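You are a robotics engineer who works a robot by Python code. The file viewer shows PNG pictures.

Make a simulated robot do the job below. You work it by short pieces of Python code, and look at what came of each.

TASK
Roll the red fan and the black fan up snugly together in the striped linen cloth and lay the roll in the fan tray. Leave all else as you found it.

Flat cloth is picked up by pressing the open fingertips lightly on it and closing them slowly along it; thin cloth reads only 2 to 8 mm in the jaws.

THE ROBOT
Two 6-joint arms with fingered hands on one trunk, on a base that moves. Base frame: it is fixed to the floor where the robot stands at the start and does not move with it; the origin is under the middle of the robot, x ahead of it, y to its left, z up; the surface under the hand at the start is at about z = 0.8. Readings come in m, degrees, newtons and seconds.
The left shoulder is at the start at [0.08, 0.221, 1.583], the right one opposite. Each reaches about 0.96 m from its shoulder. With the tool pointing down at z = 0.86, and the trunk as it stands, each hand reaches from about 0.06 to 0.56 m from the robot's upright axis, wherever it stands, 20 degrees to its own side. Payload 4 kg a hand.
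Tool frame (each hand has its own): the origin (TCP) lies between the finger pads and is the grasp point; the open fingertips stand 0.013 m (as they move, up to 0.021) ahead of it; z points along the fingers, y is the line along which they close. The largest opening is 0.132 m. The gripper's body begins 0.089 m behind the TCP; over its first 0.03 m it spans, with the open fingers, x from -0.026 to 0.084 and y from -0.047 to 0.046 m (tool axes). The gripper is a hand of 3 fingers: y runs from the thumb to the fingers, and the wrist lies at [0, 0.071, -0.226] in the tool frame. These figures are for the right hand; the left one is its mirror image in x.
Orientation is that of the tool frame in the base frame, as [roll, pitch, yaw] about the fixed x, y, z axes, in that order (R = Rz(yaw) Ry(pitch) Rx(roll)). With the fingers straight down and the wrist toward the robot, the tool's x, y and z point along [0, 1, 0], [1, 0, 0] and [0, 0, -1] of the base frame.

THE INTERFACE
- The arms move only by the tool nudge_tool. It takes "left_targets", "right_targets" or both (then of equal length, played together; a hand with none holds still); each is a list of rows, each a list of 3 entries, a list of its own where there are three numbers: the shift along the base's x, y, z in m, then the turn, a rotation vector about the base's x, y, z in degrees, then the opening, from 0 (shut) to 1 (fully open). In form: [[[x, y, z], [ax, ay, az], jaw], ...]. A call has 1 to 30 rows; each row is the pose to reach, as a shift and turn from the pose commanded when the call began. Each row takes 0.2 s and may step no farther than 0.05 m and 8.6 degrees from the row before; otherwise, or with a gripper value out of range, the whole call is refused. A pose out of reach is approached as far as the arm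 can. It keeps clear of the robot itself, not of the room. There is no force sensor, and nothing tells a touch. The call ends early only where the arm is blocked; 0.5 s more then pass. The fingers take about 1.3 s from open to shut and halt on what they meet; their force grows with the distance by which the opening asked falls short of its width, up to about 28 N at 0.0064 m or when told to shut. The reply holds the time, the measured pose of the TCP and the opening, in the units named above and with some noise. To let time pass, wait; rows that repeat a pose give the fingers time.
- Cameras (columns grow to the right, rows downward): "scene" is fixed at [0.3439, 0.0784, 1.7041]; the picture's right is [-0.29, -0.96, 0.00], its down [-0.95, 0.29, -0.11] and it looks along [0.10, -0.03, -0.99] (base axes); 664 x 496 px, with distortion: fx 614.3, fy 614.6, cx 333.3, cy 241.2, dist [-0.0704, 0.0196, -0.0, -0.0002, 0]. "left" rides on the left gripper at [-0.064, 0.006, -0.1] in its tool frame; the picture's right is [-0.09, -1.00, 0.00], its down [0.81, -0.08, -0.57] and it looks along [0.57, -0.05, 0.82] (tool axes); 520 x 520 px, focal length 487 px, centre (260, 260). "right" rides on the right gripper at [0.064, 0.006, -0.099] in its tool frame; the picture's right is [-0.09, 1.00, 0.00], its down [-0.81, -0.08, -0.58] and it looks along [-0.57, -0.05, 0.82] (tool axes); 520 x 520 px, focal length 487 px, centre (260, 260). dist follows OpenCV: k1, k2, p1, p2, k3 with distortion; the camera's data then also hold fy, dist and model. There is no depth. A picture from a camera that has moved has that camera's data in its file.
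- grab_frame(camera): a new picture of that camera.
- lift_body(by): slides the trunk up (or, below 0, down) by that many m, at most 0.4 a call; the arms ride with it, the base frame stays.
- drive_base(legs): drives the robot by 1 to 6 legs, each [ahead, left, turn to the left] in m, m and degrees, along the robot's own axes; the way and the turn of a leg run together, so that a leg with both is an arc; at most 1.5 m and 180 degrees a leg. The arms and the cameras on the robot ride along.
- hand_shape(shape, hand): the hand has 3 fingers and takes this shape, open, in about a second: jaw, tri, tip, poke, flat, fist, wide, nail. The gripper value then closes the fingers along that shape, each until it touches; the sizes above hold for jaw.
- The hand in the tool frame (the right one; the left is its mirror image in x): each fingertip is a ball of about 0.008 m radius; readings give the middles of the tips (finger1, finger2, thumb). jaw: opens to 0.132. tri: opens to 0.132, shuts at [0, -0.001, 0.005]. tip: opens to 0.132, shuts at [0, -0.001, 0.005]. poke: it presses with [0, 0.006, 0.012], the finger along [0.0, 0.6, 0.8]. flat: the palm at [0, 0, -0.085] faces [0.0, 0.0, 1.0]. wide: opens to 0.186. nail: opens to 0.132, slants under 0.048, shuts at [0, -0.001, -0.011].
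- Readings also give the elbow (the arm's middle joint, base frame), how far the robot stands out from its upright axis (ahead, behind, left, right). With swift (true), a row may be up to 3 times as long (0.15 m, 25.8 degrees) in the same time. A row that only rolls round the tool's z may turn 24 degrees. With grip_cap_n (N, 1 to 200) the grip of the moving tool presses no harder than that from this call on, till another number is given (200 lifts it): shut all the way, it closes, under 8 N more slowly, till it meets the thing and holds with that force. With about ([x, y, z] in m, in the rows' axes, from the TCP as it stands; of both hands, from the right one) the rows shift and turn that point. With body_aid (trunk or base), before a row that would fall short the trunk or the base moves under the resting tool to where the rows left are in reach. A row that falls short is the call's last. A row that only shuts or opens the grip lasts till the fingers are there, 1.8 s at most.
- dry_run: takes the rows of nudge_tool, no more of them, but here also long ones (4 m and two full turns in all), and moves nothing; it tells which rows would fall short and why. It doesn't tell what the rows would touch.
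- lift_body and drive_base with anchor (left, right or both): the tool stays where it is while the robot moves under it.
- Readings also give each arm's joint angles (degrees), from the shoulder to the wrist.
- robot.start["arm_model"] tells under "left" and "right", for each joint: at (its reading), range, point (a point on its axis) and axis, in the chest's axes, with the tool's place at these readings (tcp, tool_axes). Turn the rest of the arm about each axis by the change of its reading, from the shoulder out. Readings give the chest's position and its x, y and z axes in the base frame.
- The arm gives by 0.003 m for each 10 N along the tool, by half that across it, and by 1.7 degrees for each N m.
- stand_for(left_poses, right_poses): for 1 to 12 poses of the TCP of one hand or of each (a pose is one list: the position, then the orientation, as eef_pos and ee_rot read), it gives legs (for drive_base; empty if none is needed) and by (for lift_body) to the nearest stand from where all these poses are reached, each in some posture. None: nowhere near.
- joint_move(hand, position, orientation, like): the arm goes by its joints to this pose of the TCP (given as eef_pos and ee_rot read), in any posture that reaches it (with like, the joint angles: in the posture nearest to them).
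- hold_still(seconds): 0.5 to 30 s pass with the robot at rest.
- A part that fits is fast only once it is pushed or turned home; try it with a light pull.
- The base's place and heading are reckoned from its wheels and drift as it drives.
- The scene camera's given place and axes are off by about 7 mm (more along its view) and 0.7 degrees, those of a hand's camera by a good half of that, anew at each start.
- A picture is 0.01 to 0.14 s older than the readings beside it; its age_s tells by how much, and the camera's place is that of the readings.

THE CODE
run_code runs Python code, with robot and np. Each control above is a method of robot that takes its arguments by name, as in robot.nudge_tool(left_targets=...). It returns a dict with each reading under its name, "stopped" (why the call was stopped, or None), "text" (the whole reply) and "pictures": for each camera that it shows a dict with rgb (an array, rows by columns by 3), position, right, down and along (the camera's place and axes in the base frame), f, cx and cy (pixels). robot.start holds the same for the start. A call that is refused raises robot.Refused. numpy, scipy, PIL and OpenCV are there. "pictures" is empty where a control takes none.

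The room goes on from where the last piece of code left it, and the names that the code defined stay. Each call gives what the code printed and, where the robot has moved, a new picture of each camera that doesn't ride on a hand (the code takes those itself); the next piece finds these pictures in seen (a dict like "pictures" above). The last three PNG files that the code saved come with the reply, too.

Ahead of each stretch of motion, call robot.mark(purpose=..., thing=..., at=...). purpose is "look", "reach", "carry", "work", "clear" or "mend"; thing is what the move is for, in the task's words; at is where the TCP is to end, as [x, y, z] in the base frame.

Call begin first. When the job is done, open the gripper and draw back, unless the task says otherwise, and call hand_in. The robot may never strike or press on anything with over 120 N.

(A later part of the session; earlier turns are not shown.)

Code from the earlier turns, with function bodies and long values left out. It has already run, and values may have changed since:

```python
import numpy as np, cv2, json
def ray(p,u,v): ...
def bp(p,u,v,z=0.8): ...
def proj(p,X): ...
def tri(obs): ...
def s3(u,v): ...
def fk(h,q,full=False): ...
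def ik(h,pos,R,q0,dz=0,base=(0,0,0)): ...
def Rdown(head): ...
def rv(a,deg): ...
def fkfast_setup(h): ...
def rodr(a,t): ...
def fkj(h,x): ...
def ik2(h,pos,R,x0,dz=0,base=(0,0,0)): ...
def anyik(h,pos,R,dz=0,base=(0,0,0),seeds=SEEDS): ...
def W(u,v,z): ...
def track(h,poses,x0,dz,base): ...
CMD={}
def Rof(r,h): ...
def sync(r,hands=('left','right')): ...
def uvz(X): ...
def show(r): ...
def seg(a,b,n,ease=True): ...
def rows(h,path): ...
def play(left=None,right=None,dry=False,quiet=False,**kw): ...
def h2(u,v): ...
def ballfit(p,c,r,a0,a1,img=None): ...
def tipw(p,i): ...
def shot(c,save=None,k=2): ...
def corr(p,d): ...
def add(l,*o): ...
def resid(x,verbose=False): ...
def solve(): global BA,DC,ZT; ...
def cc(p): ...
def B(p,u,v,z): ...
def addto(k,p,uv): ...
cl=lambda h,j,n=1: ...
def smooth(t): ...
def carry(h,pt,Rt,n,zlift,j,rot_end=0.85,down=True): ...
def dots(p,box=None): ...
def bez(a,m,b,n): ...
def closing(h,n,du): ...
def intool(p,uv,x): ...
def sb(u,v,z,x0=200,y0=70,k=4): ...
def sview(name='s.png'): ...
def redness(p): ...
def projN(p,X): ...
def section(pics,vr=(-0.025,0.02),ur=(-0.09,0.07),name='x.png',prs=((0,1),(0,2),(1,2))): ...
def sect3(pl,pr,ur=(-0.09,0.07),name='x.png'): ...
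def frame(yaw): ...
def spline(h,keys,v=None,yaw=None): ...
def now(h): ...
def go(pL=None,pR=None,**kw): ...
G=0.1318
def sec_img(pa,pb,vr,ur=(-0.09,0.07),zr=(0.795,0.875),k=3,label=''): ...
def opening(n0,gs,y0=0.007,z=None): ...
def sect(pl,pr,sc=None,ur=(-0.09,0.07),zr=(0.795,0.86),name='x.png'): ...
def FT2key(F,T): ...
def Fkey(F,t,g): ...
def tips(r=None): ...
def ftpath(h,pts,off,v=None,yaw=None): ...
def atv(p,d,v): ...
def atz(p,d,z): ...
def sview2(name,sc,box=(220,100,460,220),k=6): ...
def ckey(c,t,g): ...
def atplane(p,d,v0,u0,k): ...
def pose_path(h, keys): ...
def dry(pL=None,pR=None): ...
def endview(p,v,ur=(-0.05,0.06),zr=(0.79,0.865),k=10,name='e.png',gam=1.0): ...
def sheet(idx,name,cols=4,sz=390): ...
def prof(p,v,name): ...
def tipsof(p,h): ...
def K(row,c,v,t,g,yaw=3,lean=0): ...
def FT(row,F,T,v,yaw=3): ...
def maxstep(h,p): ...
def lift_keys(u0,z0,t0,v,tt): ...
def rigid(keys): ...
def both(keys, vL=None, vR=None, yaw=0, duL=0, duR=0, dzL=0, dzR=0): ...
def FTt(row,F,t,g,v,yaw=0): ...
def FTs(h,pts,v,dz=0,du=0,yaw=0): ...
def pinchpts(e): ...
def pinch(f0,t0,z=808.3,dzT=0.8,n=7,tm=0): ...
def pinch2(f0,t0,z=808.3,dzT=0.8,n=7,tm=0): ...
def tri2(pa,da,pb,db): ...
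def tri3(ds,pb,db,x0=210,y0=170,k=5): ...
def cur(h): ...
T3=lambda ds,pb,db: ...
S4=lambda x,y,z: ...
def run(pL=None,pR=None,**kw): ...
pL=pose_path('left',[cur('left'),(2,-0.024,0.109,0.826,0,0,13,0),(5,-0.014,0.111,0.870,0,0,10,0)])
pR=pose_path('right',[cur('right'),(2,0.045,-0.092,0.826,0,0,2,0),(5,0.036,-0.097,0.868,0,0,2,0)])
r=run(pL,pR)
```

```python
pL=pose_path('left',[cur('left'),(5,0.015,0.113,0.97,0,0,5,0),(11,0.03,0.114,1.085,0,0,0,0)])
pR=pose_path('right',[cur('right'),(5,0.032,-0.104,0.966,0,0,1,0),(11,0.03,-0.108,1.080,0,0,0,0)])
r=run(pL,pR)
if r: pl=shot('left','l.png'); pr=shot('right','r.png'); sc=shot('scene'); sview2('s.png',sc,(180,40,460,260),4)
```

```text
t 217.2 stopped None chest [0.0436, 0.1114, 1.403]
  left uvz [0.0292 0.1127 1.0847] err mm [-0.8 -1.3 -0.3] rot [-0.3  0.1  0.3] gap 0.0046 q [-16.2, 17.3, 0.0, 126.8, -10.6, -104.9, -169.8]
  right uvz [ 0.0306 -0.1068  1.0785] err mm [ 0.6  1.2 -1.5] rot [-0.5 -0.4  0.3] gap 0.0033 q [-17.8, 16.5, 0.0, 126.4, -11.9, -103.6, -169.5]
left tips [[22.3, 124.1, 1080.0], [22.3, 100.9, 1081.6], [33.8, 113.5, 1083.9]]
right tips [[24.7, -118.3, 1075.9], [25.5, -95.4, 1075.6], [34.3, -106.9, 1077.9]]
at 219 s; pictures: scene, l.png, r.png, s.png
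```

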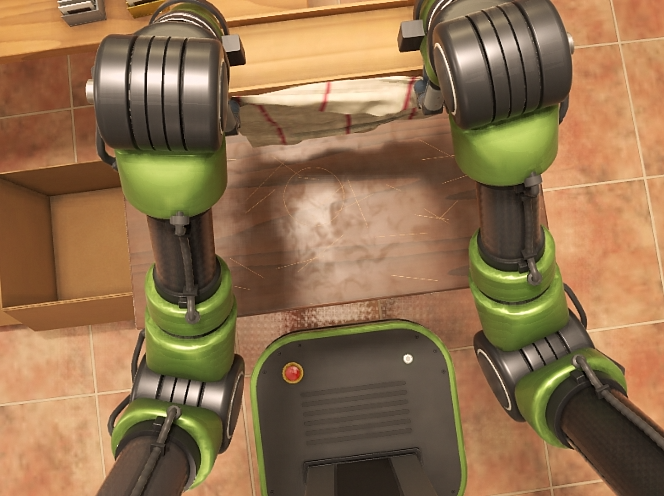

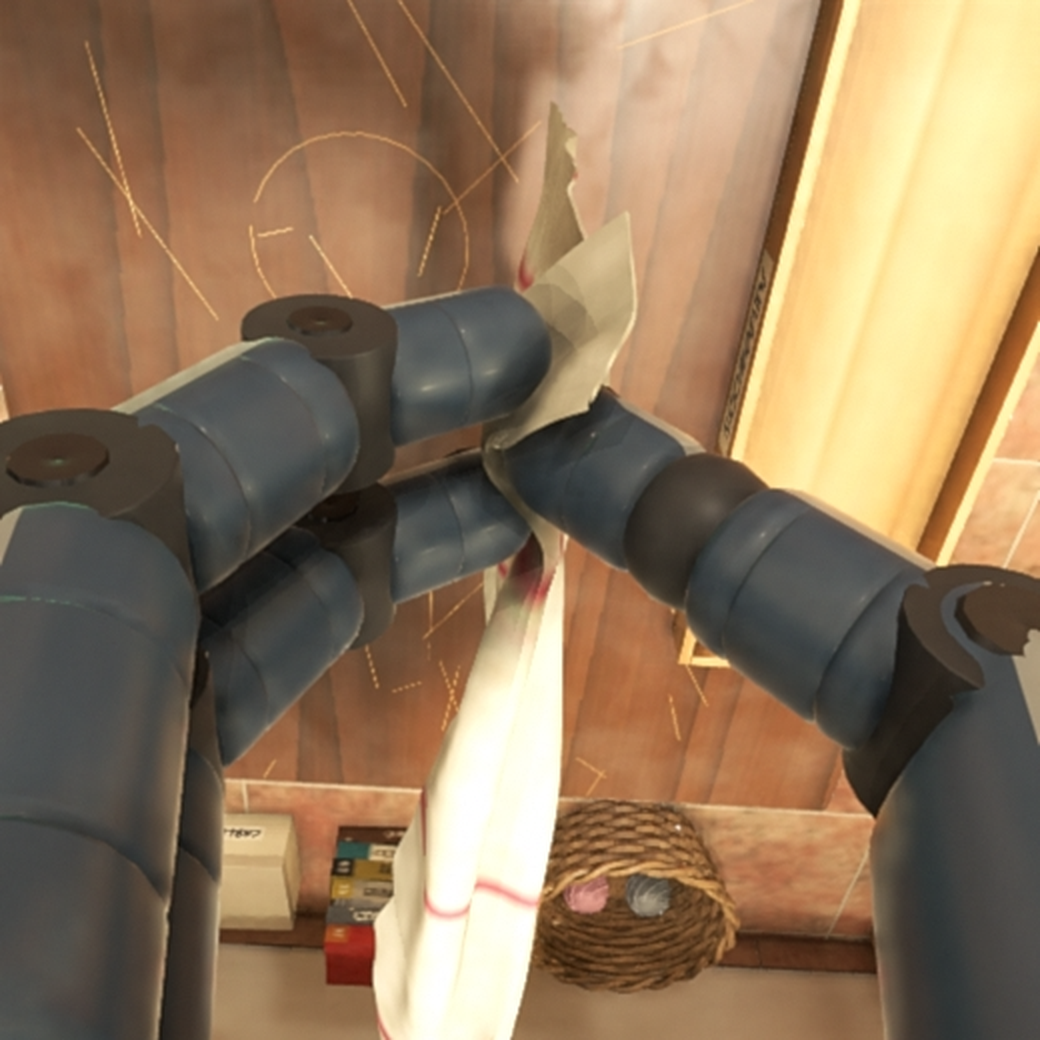

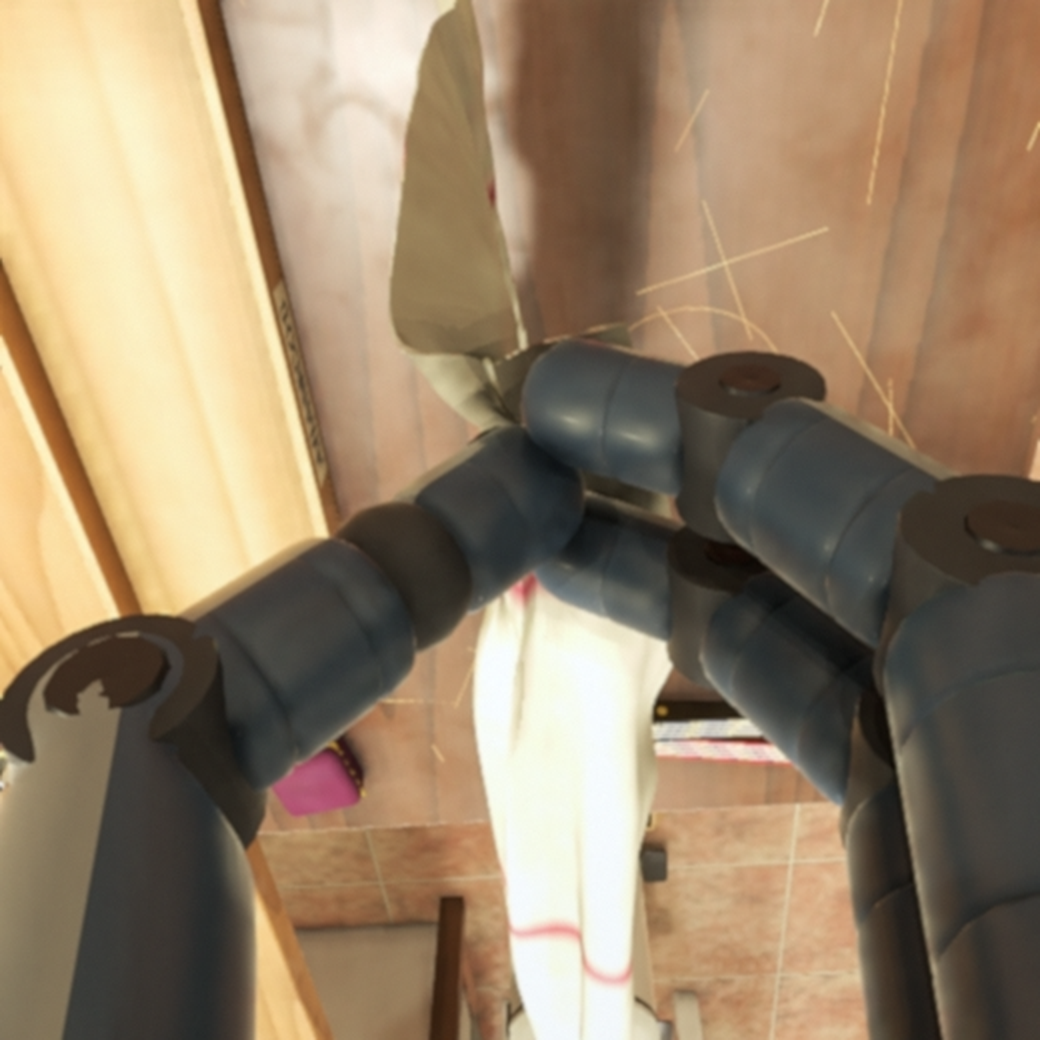

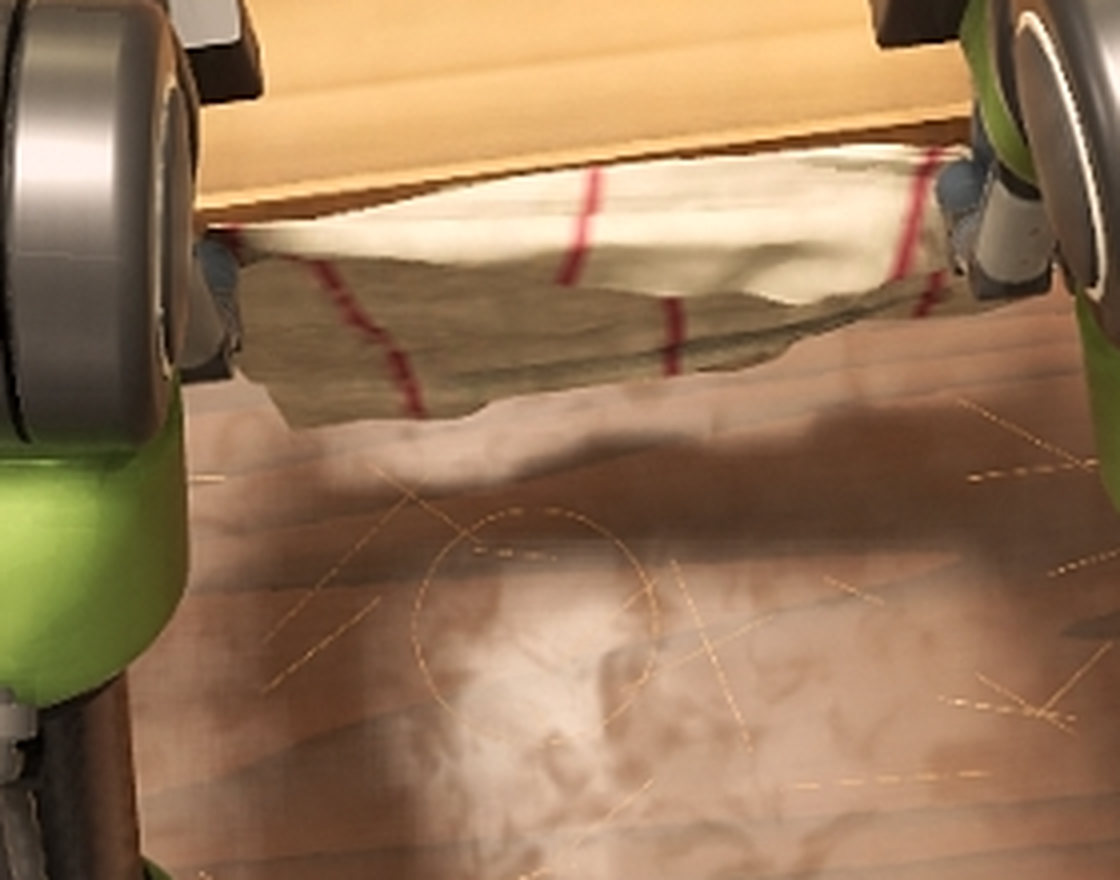

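```python
print('L bottom corner',tri3((290,430),pl,(553,102),180,40,4))
print('L stripe bottom',tri3((420,415),pl,(524,275),180,40,4))
print('R stripe bottom',tri3((922,315),pr,(491,193),180,40,4))
print('M stripe top edge',tri3((567,283),pl,(430,905),180,40,4))
print('M stripe far',tri3((597,170),pl,(538,903),180,40,4))
for x,y in [(232,238),(597,170),(935,150)]: print(np.round(1000*sb(x,y,1.065,180,40,4)))
def lay(keys,vL,vR,dzR=0):
    pL=pose_path('left',[cur('left')]+[(n,u,vL,z,t,0,0,g) for n,u,z,t,g in keys]); pR=pose_path('right',[cur('right')]+[(n,u,vR,z+dzR,t,0,0,g) for n,u,z,t,g in keys]); return pL,pR
for t0 in (0,-15,15):
    keys=[(5,-0.10,1.075,t0*.7,0),(9,-0.165,1.05,t0,0),(12,-0.15,1.015,t0,0),(18,-0.06,0.92,5,0),(24,0.04,0.835,12,0),(27,0.06,0.822,15,0)]
    pL,pR=lay(keys,0.117,-0.109)
    print(t0,dry(pL,pR),maxstep('left',pL))
```

```text
L bottom corner ([38.2, 104.5, 867.6], np.float64(2.2))
L stripe bottom ([34.0, 57.3, 891.4], np.float64(4.8))
R stripe bottom ([40.0, -101.0, 929.0], np.float64(8.0))
M stripe top edge ([21.6, 4.1, 1079.9], np.float64(14.8))
M stripe far ([43.8, -4.8, 1072.4], np.float64(5.3))
[  34.   93. 1065.]
[  41.   -4. 1065.]
[  36.  -93. 1065.]
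0 left hand would fall short: row 5, 6, 7, 8, 9, 10, 11, 12 (row 5: joint 3 at its end (1 is at the shoulder); short by 0.004 m and 0.0 degrees; another posture of the arm reaches the last pose; with bo (np.float64(1.2398121992048543), np.float64(0.03047224537314146))
-15 left hand would fall short: row 4, 5, 6, 7, 8, 9, 10, 11, 12, 13 (row 4: joint 3 at its end (1 is at the shoulder); short by 0.01 m and 1.0 degrees; another posture of the arm reaches the last pose; w (np.float64(4.574759945130313), np.float64(0.03047224537314146))
15 left hand would fall short: row 3, 4, 5, 6, 7, 8, 9, 10, 11 (row 3: joint 5 at its end (1 is at the shoulder); short by 0.004 m and 1.0 degrees; another posture of the arm reaches the last pose; with  (np.float64(2.5508438387279946), np.float64(0.03047224537314146))
at 219 s; pictures: scene
```

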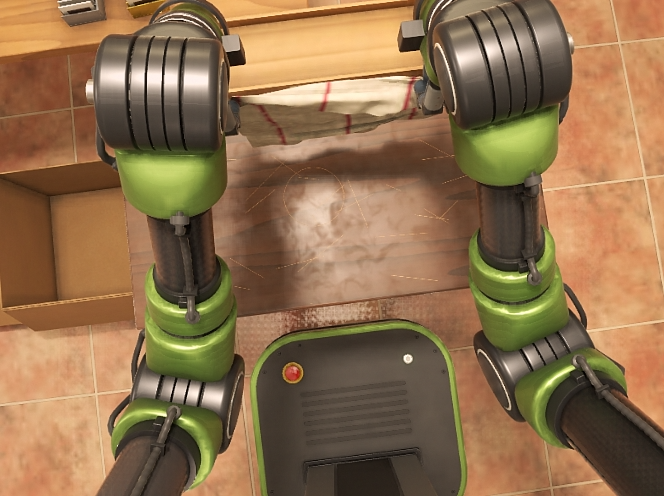

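```python
keysL=[(5,0.098,0.120,1.052,0),(8,0.088,0.121,1.012,0),(12,0.03,0.121,0.955,6),(17,-0.045,0.121,0.888,16),(22,-0.108,0.121,0.848,25)]
offs=[(0.0,-0.030),(0.002,-0.030),(0.006,-0.029),(0.016,-0.020),(0.027,0.004)]
pL=pose_path('left',[cur('left')]+[(n,u,v,z,t,0,0,0) for n,u,v,z,t in keysL])
pR=pose_path('right',[cur('right')]+[(n,u+o[0],v-0.221,z+o[1],t,0,0,0) for (n,u,v,z,t),o in zip(keysL,offs)])
robot.mark(purpose='mend',thing='striped linen cloth',at=[float(x) for x in W(-0.12,0.121,0.83)])
r=run(pL,pR)
if r: pl=shot('left','l.png'); pr=shot('right','r.png'); sc=shot('scene'); sview2('s.png',sc,(180,70,460,320),4)
```

```text
t 223.5 stopped None chest [0.0411, 0.1122, 1.4032]
  left uvz [-0.1091  0.1202  0.8493] err mm [-1.1 -0.8  1.3] rot [-0.3  0.1  0.2] gap 0.0046 q [-16.7, -5.0, 0.0, 110.8, -4.0, -91.4, -163.8]
  right uvz [-0.0809 -0.099   0.8524] err mm [0.1 1.  0.4] rot [-0.1 -0.2  0.1] gap 0.0027 q [-19.0, -0.3, 0.0, 106.4, -5.0, -91.5, -161.8]
left tips [[-117.3, 131.6, 847.9], [-116.8, 108.5, 849.4], [-105.3, 121.0, 846.6]]
right tips [[-87.5, -110.5, 852.5], [-86.8, -87.6, 852.0], [-77.8, -99.1, 850.3]]
at 224 s; pictures: scene, l.png, r.png, s.png
```

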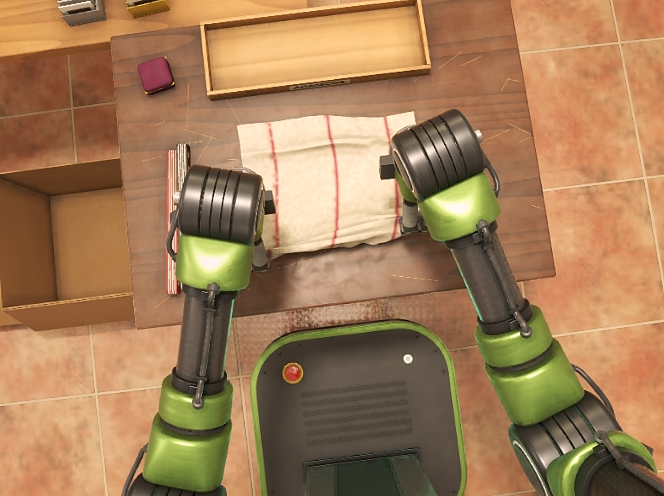

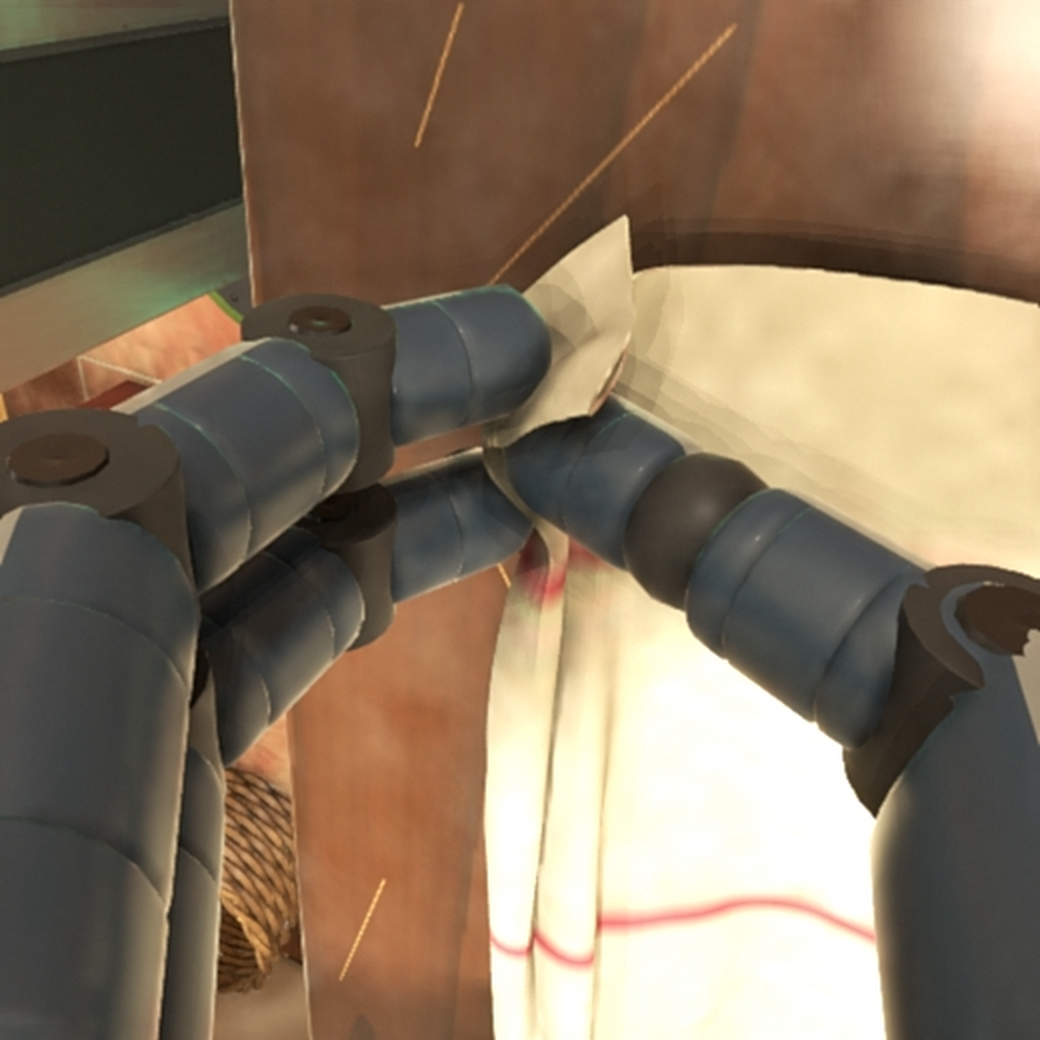

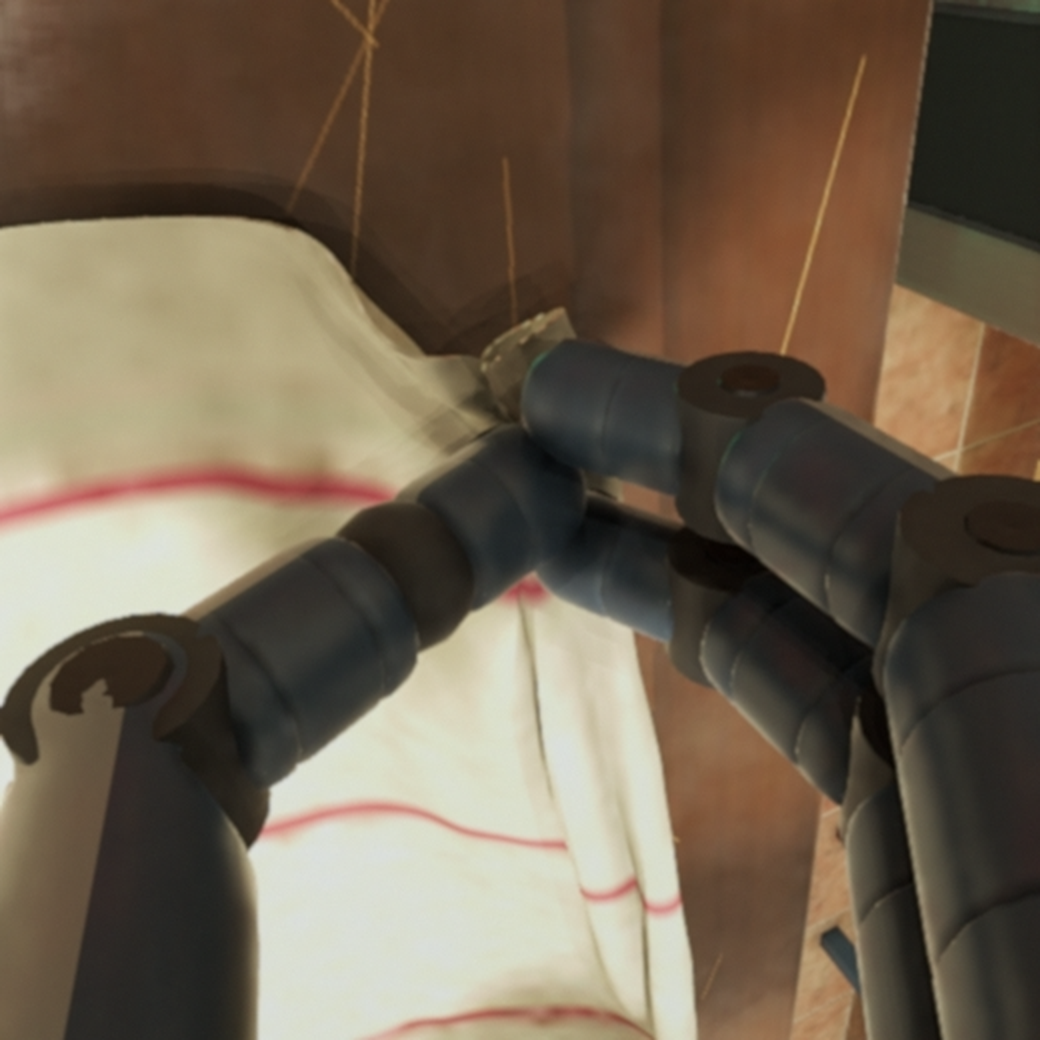

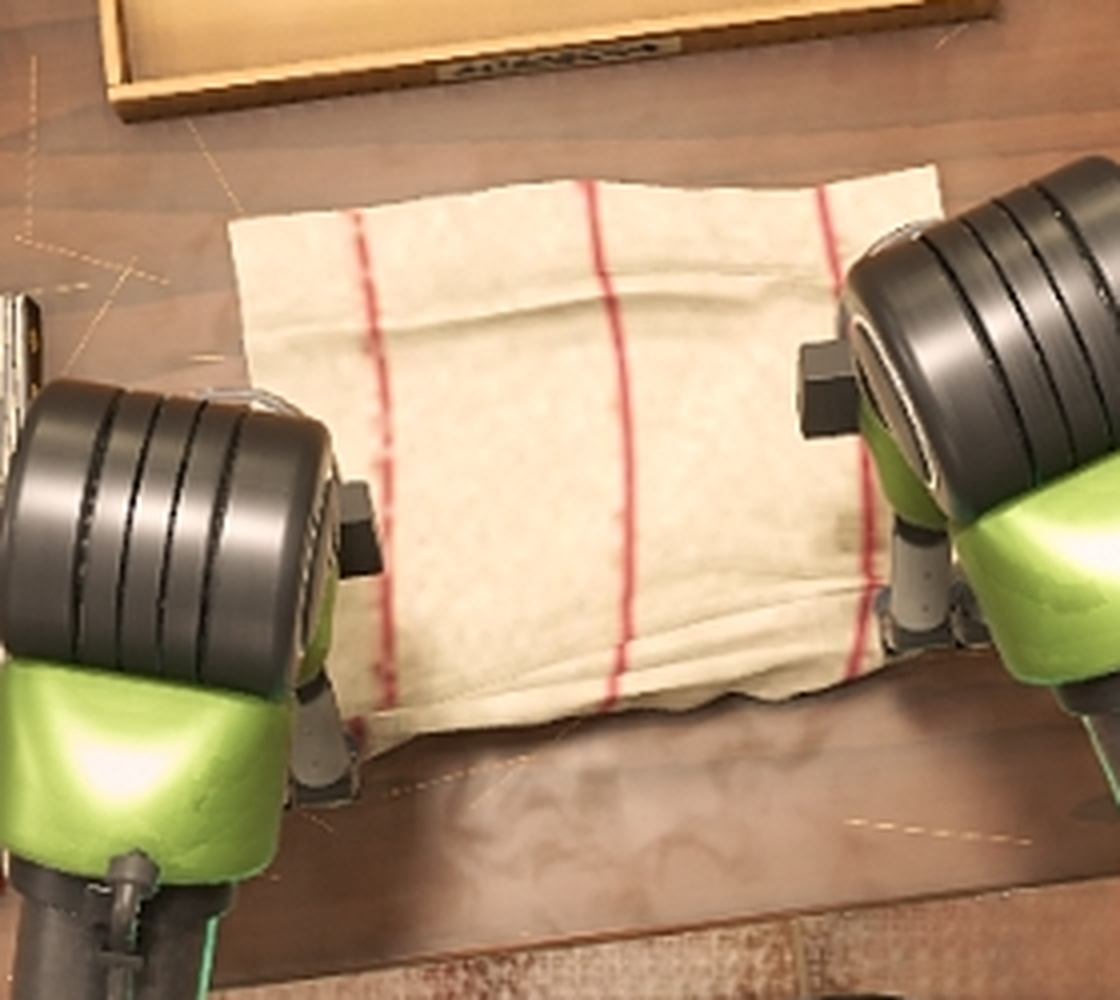

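```python
for x,y in [(229,222),(355,211),(588,181),(820,186),(935,166),(375,335),(610,285),(838,285),(250,345),(628,500),(388,500),(866,480)]:
    print((x,y),np.round(1000*sb(x,y,0.803,180,70,4)))
for x,y in [(610,708),(850,678),(400,742),(740,695)]:
    print((x,y),np.round(1000*sb(x,y,0.825,180,70,4)))
print(tri2(pl,(495,935),pr,(678,903)),tri2(pl,(533,935),pr,(640,888)),tri2(pl,(590,962),pr,(590,895)),tri2(pl,(765,902),pr,(380,806)))
```

```text
(229, 222) [ 91. 132. 803.]
(355, 211) [ 89.  86. 803.]
(588, 181) [ 90.  -2. 803.]
(820, 186) [ 78. -87. 803.]
(935, 166) [  81. -130.  803.]
(375, 335) [ 41.  83. 803.]
(610, 285) [ 50.  -5. 803.]
(838, 285) [ 40. -89. 803.]
(250, 345) [ 43. 129. 803.]
(628, 500) [-31.  -3. 803.]
(388, 500) [-21.  84. 803.]
(866, 480) [-33. -90. 803.]
(610, 708) [-108.   13.  825.]
(850, 678) [-107.  -73.  825.]
(400, 742) [-111.   87.  825.]
(740, 695) [-109.  -33.  825.]
([-103.4, 13.4, 848.7], np.float64(1.5)) ([-97.5, 10.8, 843.7], np.float64(1.4)) ([-86.5, 8.1, 841.9], np.float64(2.4)) ([-56.7, 0.5, 806.4], np.float64(1.8))
at 224 s; pictures: none, as the robot has not moved
```

```python
robot.mark(purpose='mend',thing='striped linen cloth',at=[float(x) for x in W(-0.124,0.121,0.823)])
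pL=pose_path('left',[cur('left'),(3,-0.132,0.121,0.858,28,0,0,0),(7,-0.124,0.121,0.822,12,0,0,0),(8,-0.124,0.121,0.821,10,0,0,4),(11,-0.130,0.121,0.822,6,0,0,36),(14,-0.135,0.125,0.862,2,0,4,48)])
pR=pose_path('right',[cur('right'),(3,-0.108,-0.100,0.870,28,0,0,0),(7,-0.100,-0.100,0.826,12,0,0,0),(8,-0.100,-0.100,0.824,10,0,0,4),(11,-0.108,-0.100,0.824,6,0,0,38),(14,-0.112,-0.104,0.864,2,0,0,48)])
r=run(pL,pR)
if r: pl=shot('left','l.png'); pr=shot('right','r.png'); sc=shot('scene'); sview2('s.png',sc,(150,70,460,320),4)
```

```text
t 227.0 stopped None chest [0.0416, 0.1123, 1.403]
  left uvz [-0.1345  0.1245  0.8613] err mm [ 0.5 -0.5 -0.7] rot [-0.3 -0.2  0.1] gap 0.0466 q [-25.5, -22.7, 0.0, 126.8, -18.5, -70.6, -149.5]
  right uvz [-0.1119 -0.1027  0.8628] err mm [ 0.1  1.3 -1.2] rot [-0.3 -0.4  0. ] gap 0.0477 q [-27.5, -17.9, 0.0, 123.6, -17.9, -71.7, -152.1]
left tips [[-166.6, 134.7, 856.9], [-164.3, 110.2, 856.5], [-101.3, 127.2, 856.2]]
right tips [[-143.4, -115.0, 858.6], [-145.0, -90.8, 858.7], [-79.4, -102.7, 858.0]]
at 227 s; pictures: scene, l.png, r.png, s.png
```

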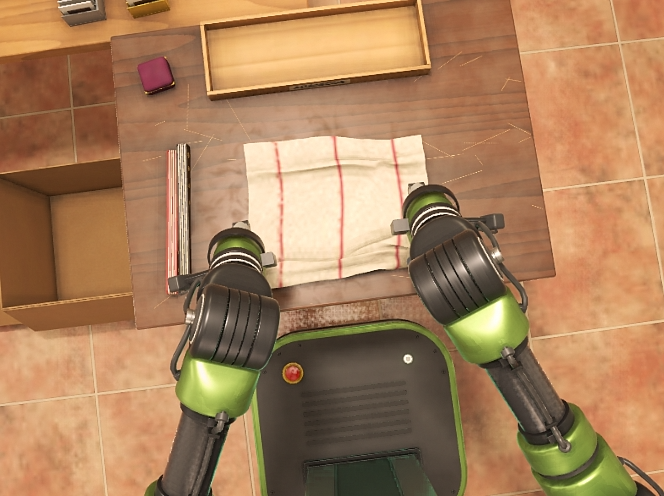

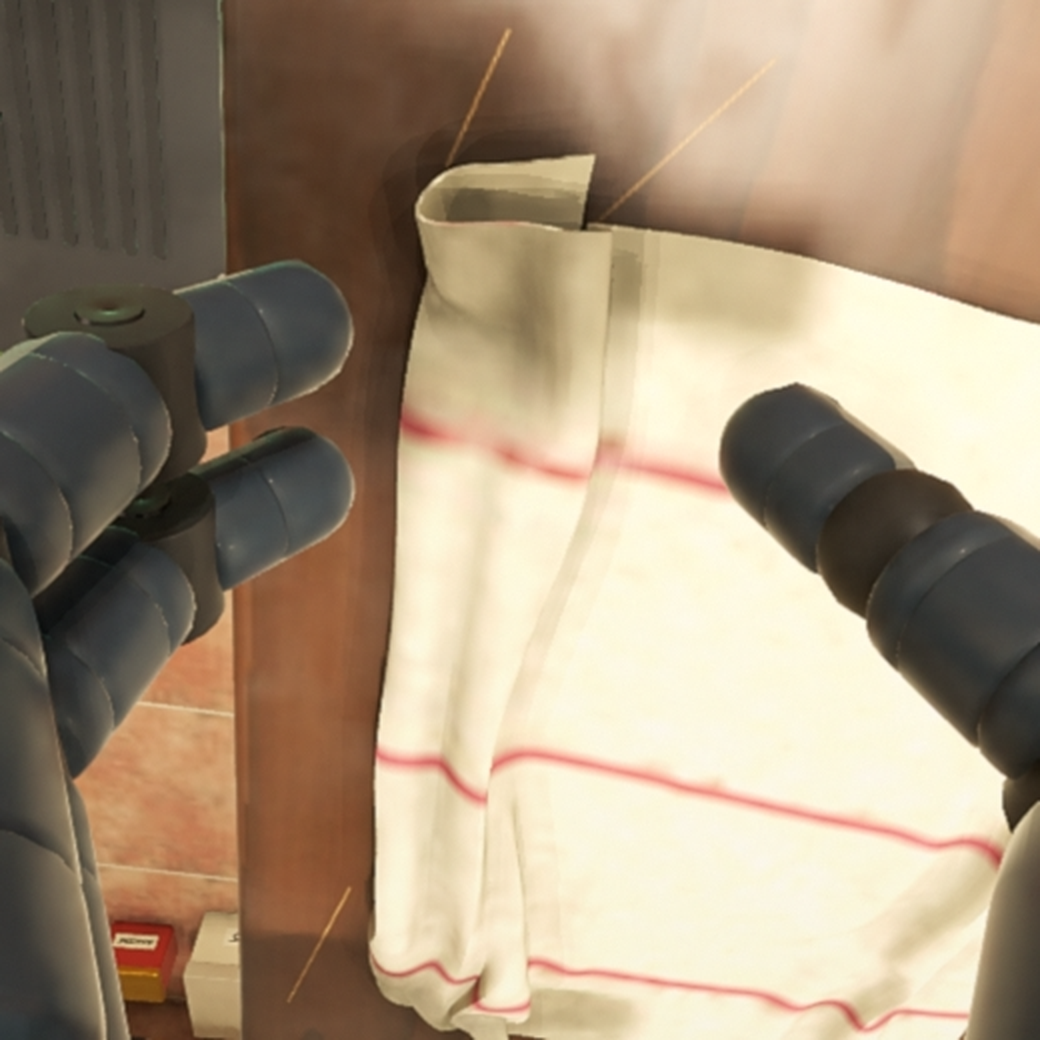

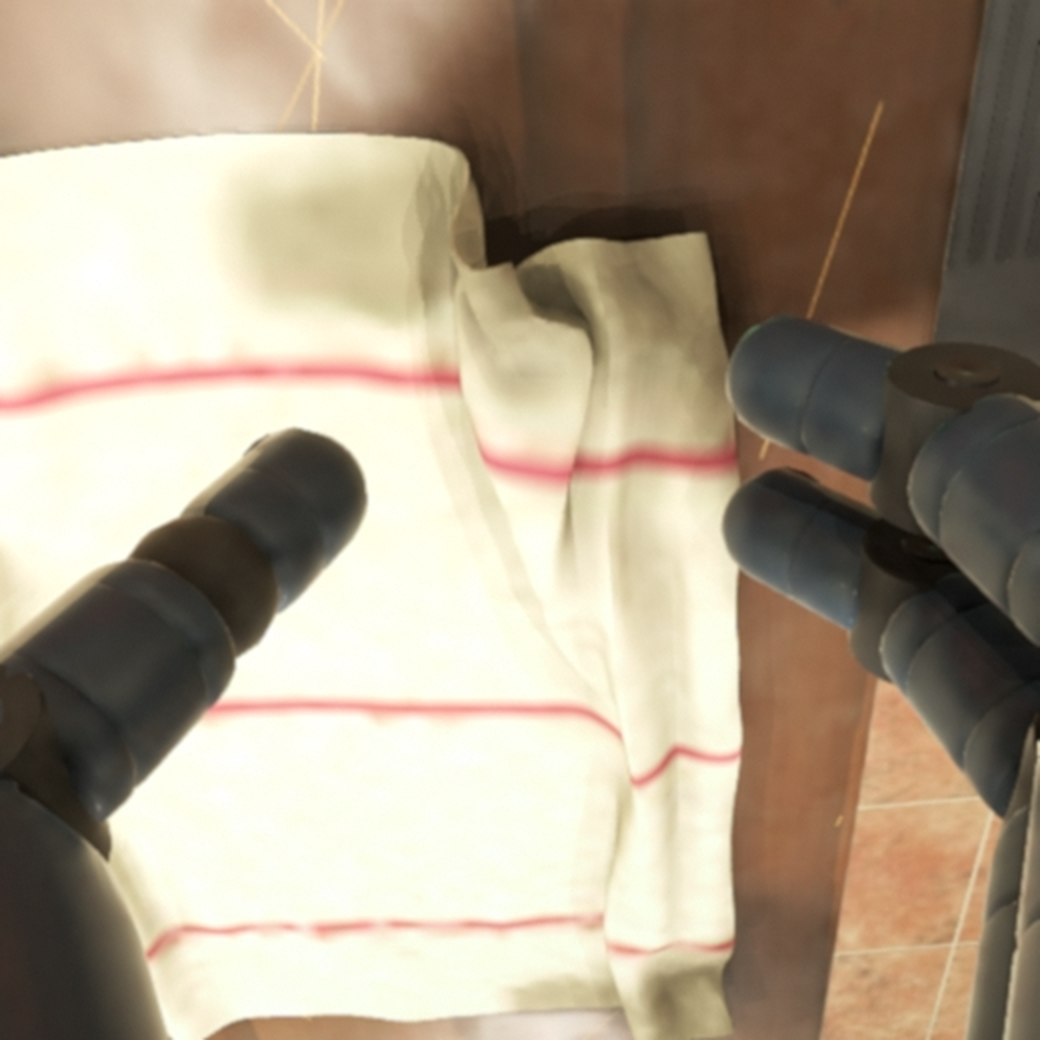

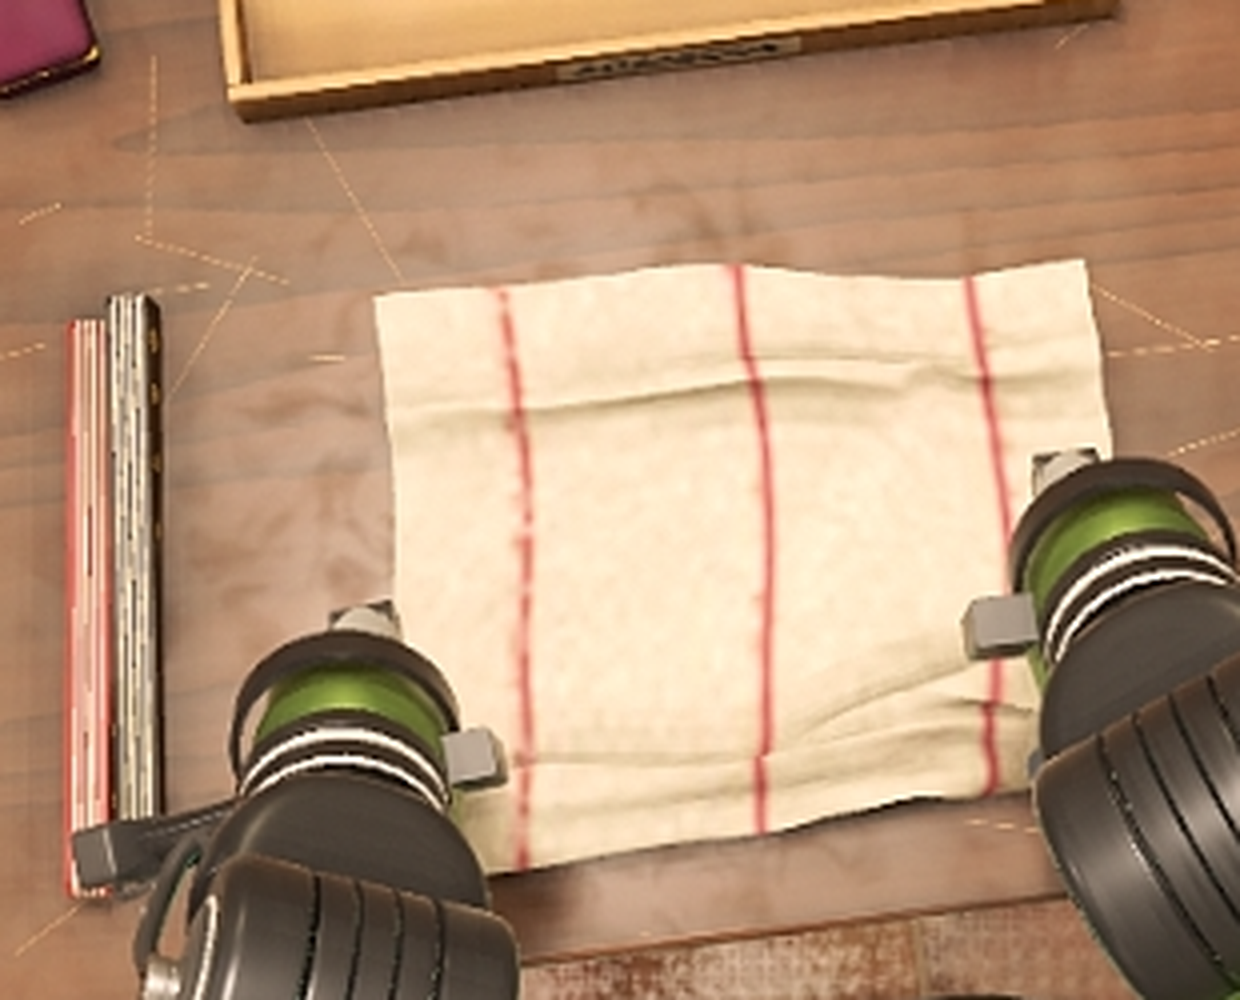

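```python
for x,y in [(375,298),(502,289),(620,275),(737,265),(850,277),(970,277),(1085,260),(518,405),(755,375),(985,375),(394,500),(527,520),(768,520),(1003,520),(1110,440)]:
    print((x,y),np.round(1000*sb(x,y,0.803,150,70,4)))
print('fans')
for x,y,z in [(87,321,.814),(90,893,.825),(127,297,.825),(135,870,.814)]:
    print((x,y),np.round(1000*sb(x,y,z,150,70,4)))
print(tri2(pl,(378,752),pr,(741,753)),tri2(pl,(403,418),pr,(733,943)),tri2(pl,(486,798),pr,(636,783)),tri2(pl,(585,473),pr,(610,947)),tri2(pl,(372,962),pr,(738,458)),tri2(pl,(478,1003),pr,(565,474)),tri2(pl,(528,1005),pr,(483,455)))
# finger distal joint in the tool frame
def intool(p,d,x,h):
    o,dd=ray(cc(p),*h2(*d)); r_=p['r']; R=Rof(r_,h); P=np.array(r_[h+'_eef_pos']); o=R.T@(o-P); dd=R.T@dd; t=(x-o[0])/dd[0]; return np.round(1000*(o+t*dd),1)
print(intool(pl,(110,312),-0.012-0.0095,'left'),pl['r']['left_fingertips'],intool(pl,(895,535),0,'left'),intool(pl,(783,447),0,'left'),intool(pl,(297,322),-0.012,'left'))
```

```text
(375, 298) [ 61. 126. 803.]
(502, 289) [ 58.  79. 803.]
(620, 275) [ 58.  35. 803.]
(737, 265) [ 57.  -9. 803.]
(850, 277) [ 48. -49. 803.]
(970, 277) [ 43. -93. 803.]
(1085, 260) [  44. -136.  803.]
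(518, 405) [ 14.  77. 803.]
(755, 375) [ 15. -10. 803.]
(985, 375) [  5. -94. 803.]
(394, 500) [-16. 126. 803.]
(527, 520) [-29.  78. 803.]
(768, 520) [-39.  -9. 803.]
(1003, 520) [-49. -94. 803.]
(1110, 440) [ -24. -137.  803.]
fans
(87, 321) [ 62. 230. 814.]
(90, 893) [-147.  244.  825.]
(127, 297) [ 66. 212. 825.]
(135, 870) [-140.  230.  814.]
([-152.7, 5.1, 815.8], np.float64(2.6)) ([-155.7, 92.2, 809.8], np.float64(2.2)) ([-127.0, 3.8, 823.4], np.float64(3.4)) ([-120.3, 87.5, 811.1], np.float64(2.0)) ([-147.3, -78.3, 820.4], np.float64(3.2)) ([-116.2, -81.7, 826.2], np.float64(2.6)) ([-101.9, -85.0, 823.2], np.float64(3.3))
[-21.5  41.4 -20.8] [[-0.0125, 0.0312, 0.0053], [0.0121, 0.0306, 0.0058], [-0.0004, -0.0334, 0.0041]] [  0.  -41.3 -15.8] [  0.  -32.1   1.7] [-12.   28.7   0.4]
at 227 s; pictures: none, as the robot has not moved
```

```python
robot.mark(purpose='reach',thing='red fan and black fan',at=[float(x) for x in W(-0.04,0.23,0.814)])
pL=pose_path('left',[cur('left'),K(6,(-85,860),0.185,1,48,44),K(11,(-44,845),0.227,1,48,81),K(14,(-40,818),0.230,1,48,85.5)])
pR=pose_path('right',[cur('right'),(7,-0.05,-0.145,0.868,0,4,-2,40),(14,0.010,-0.160,0.866,0,6,-4,30)])
r=run(pL,pR)
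if r: pl=shot('left','l.png'); pr=shot('right','r.png')
```

```text
NOT RUN every row is in reach [(np.float64(8.981610054698839), np.float64(0.01483932489735454)), (np.float64(0.8682678989386328), np.float64(0.011773871686171678))]
at 227 s; pictures: scene
```

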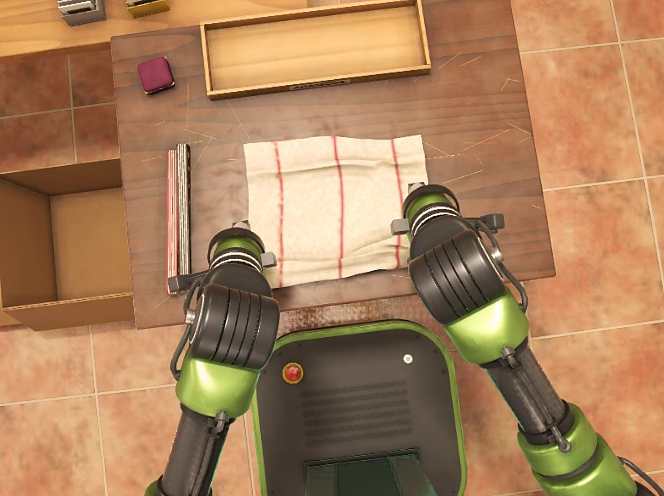

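```python
pL=pose_path('left',[cur('left'),K(6,(-85,860),0.185,1,48,46),K(11,(-44,845),0.227,1,48,79),K(14,(-40,820),0.230,1,48,85.5)])
r=run(pL,pR)
if r: pl=shot('left','l.png'); pr=shot('right','r.png')
```

```text
t 230.5 stopped None chest [0.0427, 0.1111, 1.4042]
  left uvz [-0.0409  0.2291  0.8259] err mm [-1.  -0.9  1.3] rot [-0.  -0.1  0.2] gap 0.0466 q [-9.1, -2.6, 0.0, 103.2, -39.8, -101.0, -93.0]
  right uvz [ 0.0103 -0.1592  0.865 ] err mm [ 0.3  0.8 -1. ] rot [-0.3  0.   0.3] gap 0.0296 q [-7.5, -4.6, 0.0, 111.6, -3.3, -66.6, -166.4]
left tips [[-55.7, 198.8, 821.1], [-31.1, 197.6, 820.7], [-38.8, 262.3, 821.2]]
right tips [[-13.2, -169.6, 858.6], [-11.7, -145.1, 861.3], [34.1, -160.4, 861.2]]
at 230 s; pictures: scene, l.png, r.png
```

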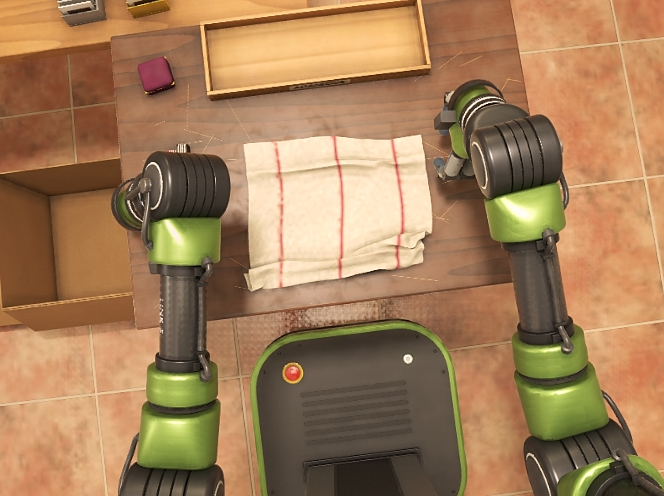

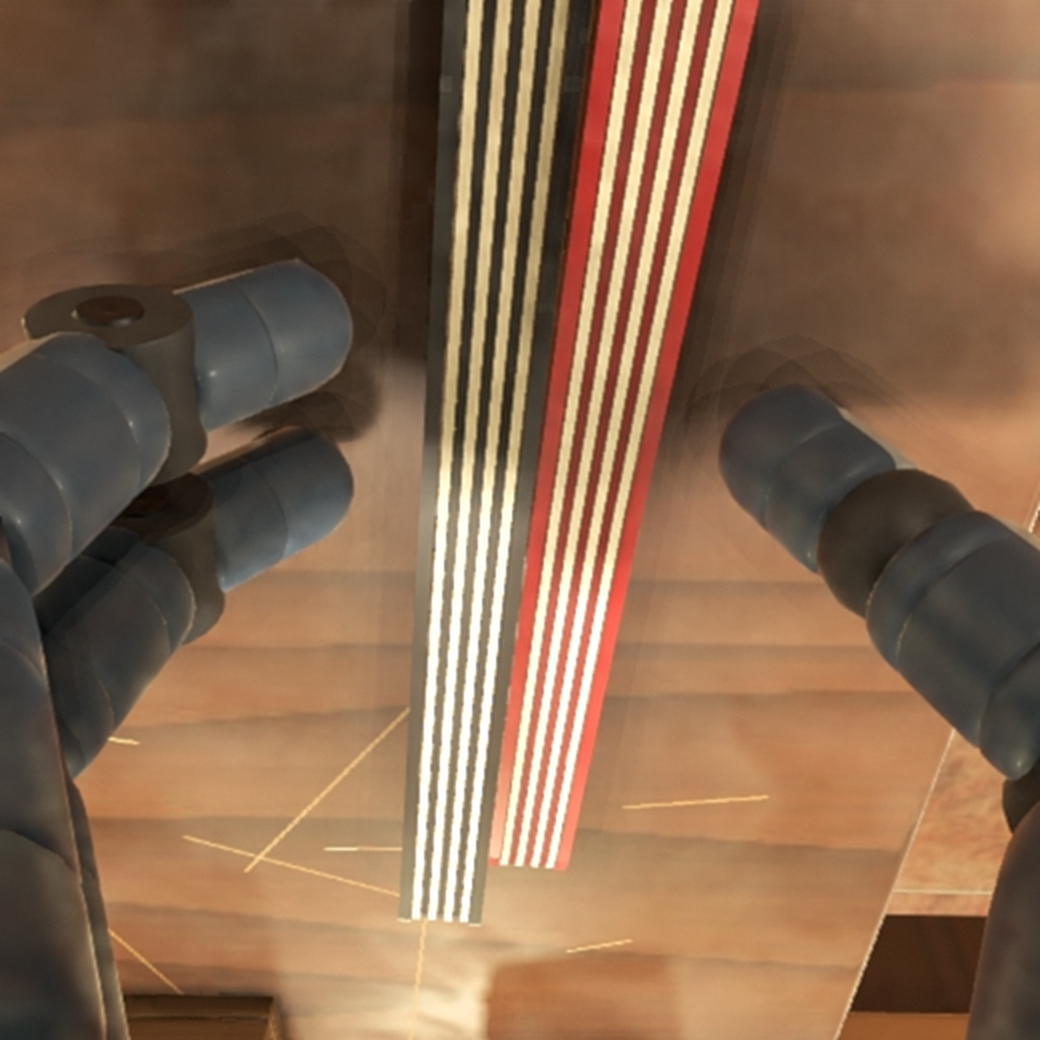

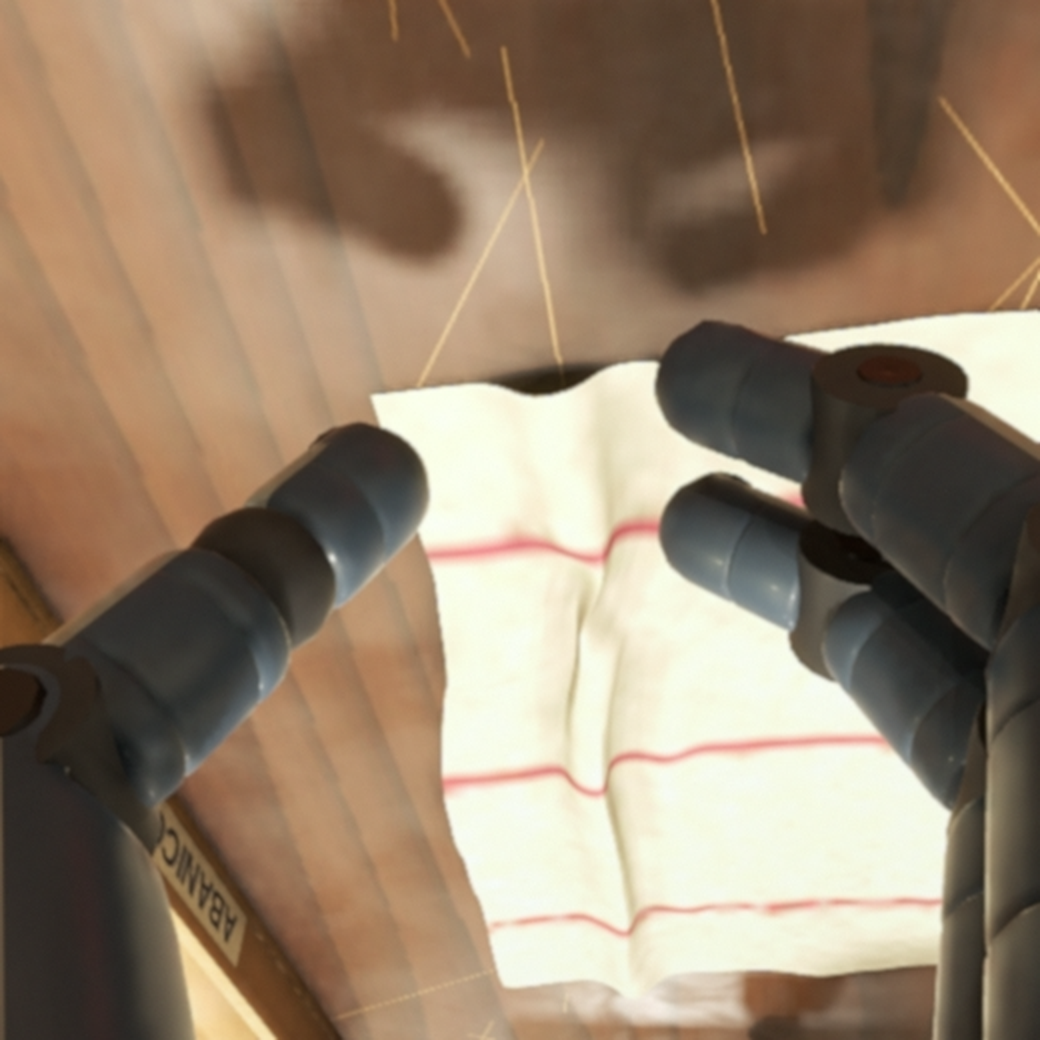

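```python
print(tri3((518,405),pr,(627,933),150,70,4),tri3((755,375),pr,(597,794),150,70,4),tri3((985,372),pr,(600,559),150,70,4))
for d in [(371,395),(428,556),(443,690),(443,785),(465,860),(492,928),(505,988)]: print(d,atz(pr,d,0.803))
robot.mark(purpose='reach',thing='red fan and black fan',at=[float(x) for x in W(-0.04,0.231,0.814)])
pL=pose_path('left',[cur('left'),K(2,(-40,811),0.231,1,42,85.5),K(3,(-40,809.2),0.231,1,38,85.5),K(5,(-40,809.0),0.231,1,27,85.5),K(6,(-40,809.0),0.231,1,23,85.5)])
r=run(pL,None,grip_cap_n=9)
if r: pl=shot('left','l.png')
```

```text
([12.3, 76.6, 810.5], np.float64(0.1)) ([13.7, -10.0, 814.3], np.float64(1.2)) ([4.5, -93.3, 811.6], np.float64(0.1))
(371, 395) [  44.8 -136.4  803. ]
(428, 556) [ 42.9 -92.3 803. ]
(443, 690) [ 49.1 -45.8 803. ]
(443, 785) [ 57.6  -4.6 803. ]
(465, 860) [ 59.  36. 803.]
(492, 928) [ 58.2  80.5 803. ]
(505, 988) [ 61.2 126.7 803. ]
t 237.5 stopped None chest [0.0426, 0.1109, 1.4042]
  left uvz [-0.0388  0.2305  0.8139] err mm [ 1.1 -0.5  0.3] rot [ 0.1 -0.1  0.1] gap 0.0292 q [-8.9, -2.5, 0.0, 101.3, -39.6, -99.4, -92.0]
  right uvz [ 0.0104 -0.1592  0.8651] err mm [ 0.4  0.8 -0.9] rot [-0.3 -0.1  0.3] gap 0.0296 q [-7.5, -4.6, 0.0, 111.6, -3.3, -66.6, -166.4]
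left tips [[-52.3, 209.6, 808.7], [-28.7, 207.8, 809.0], [-37.0, 251.7, 809.7]]
right tips [[-13.1, -169.6, 858.6], [-11.6, -145.1, 861.4], [34.2, -160.4, 861.4]]
at 238 s; pictures: scene, l.png
```

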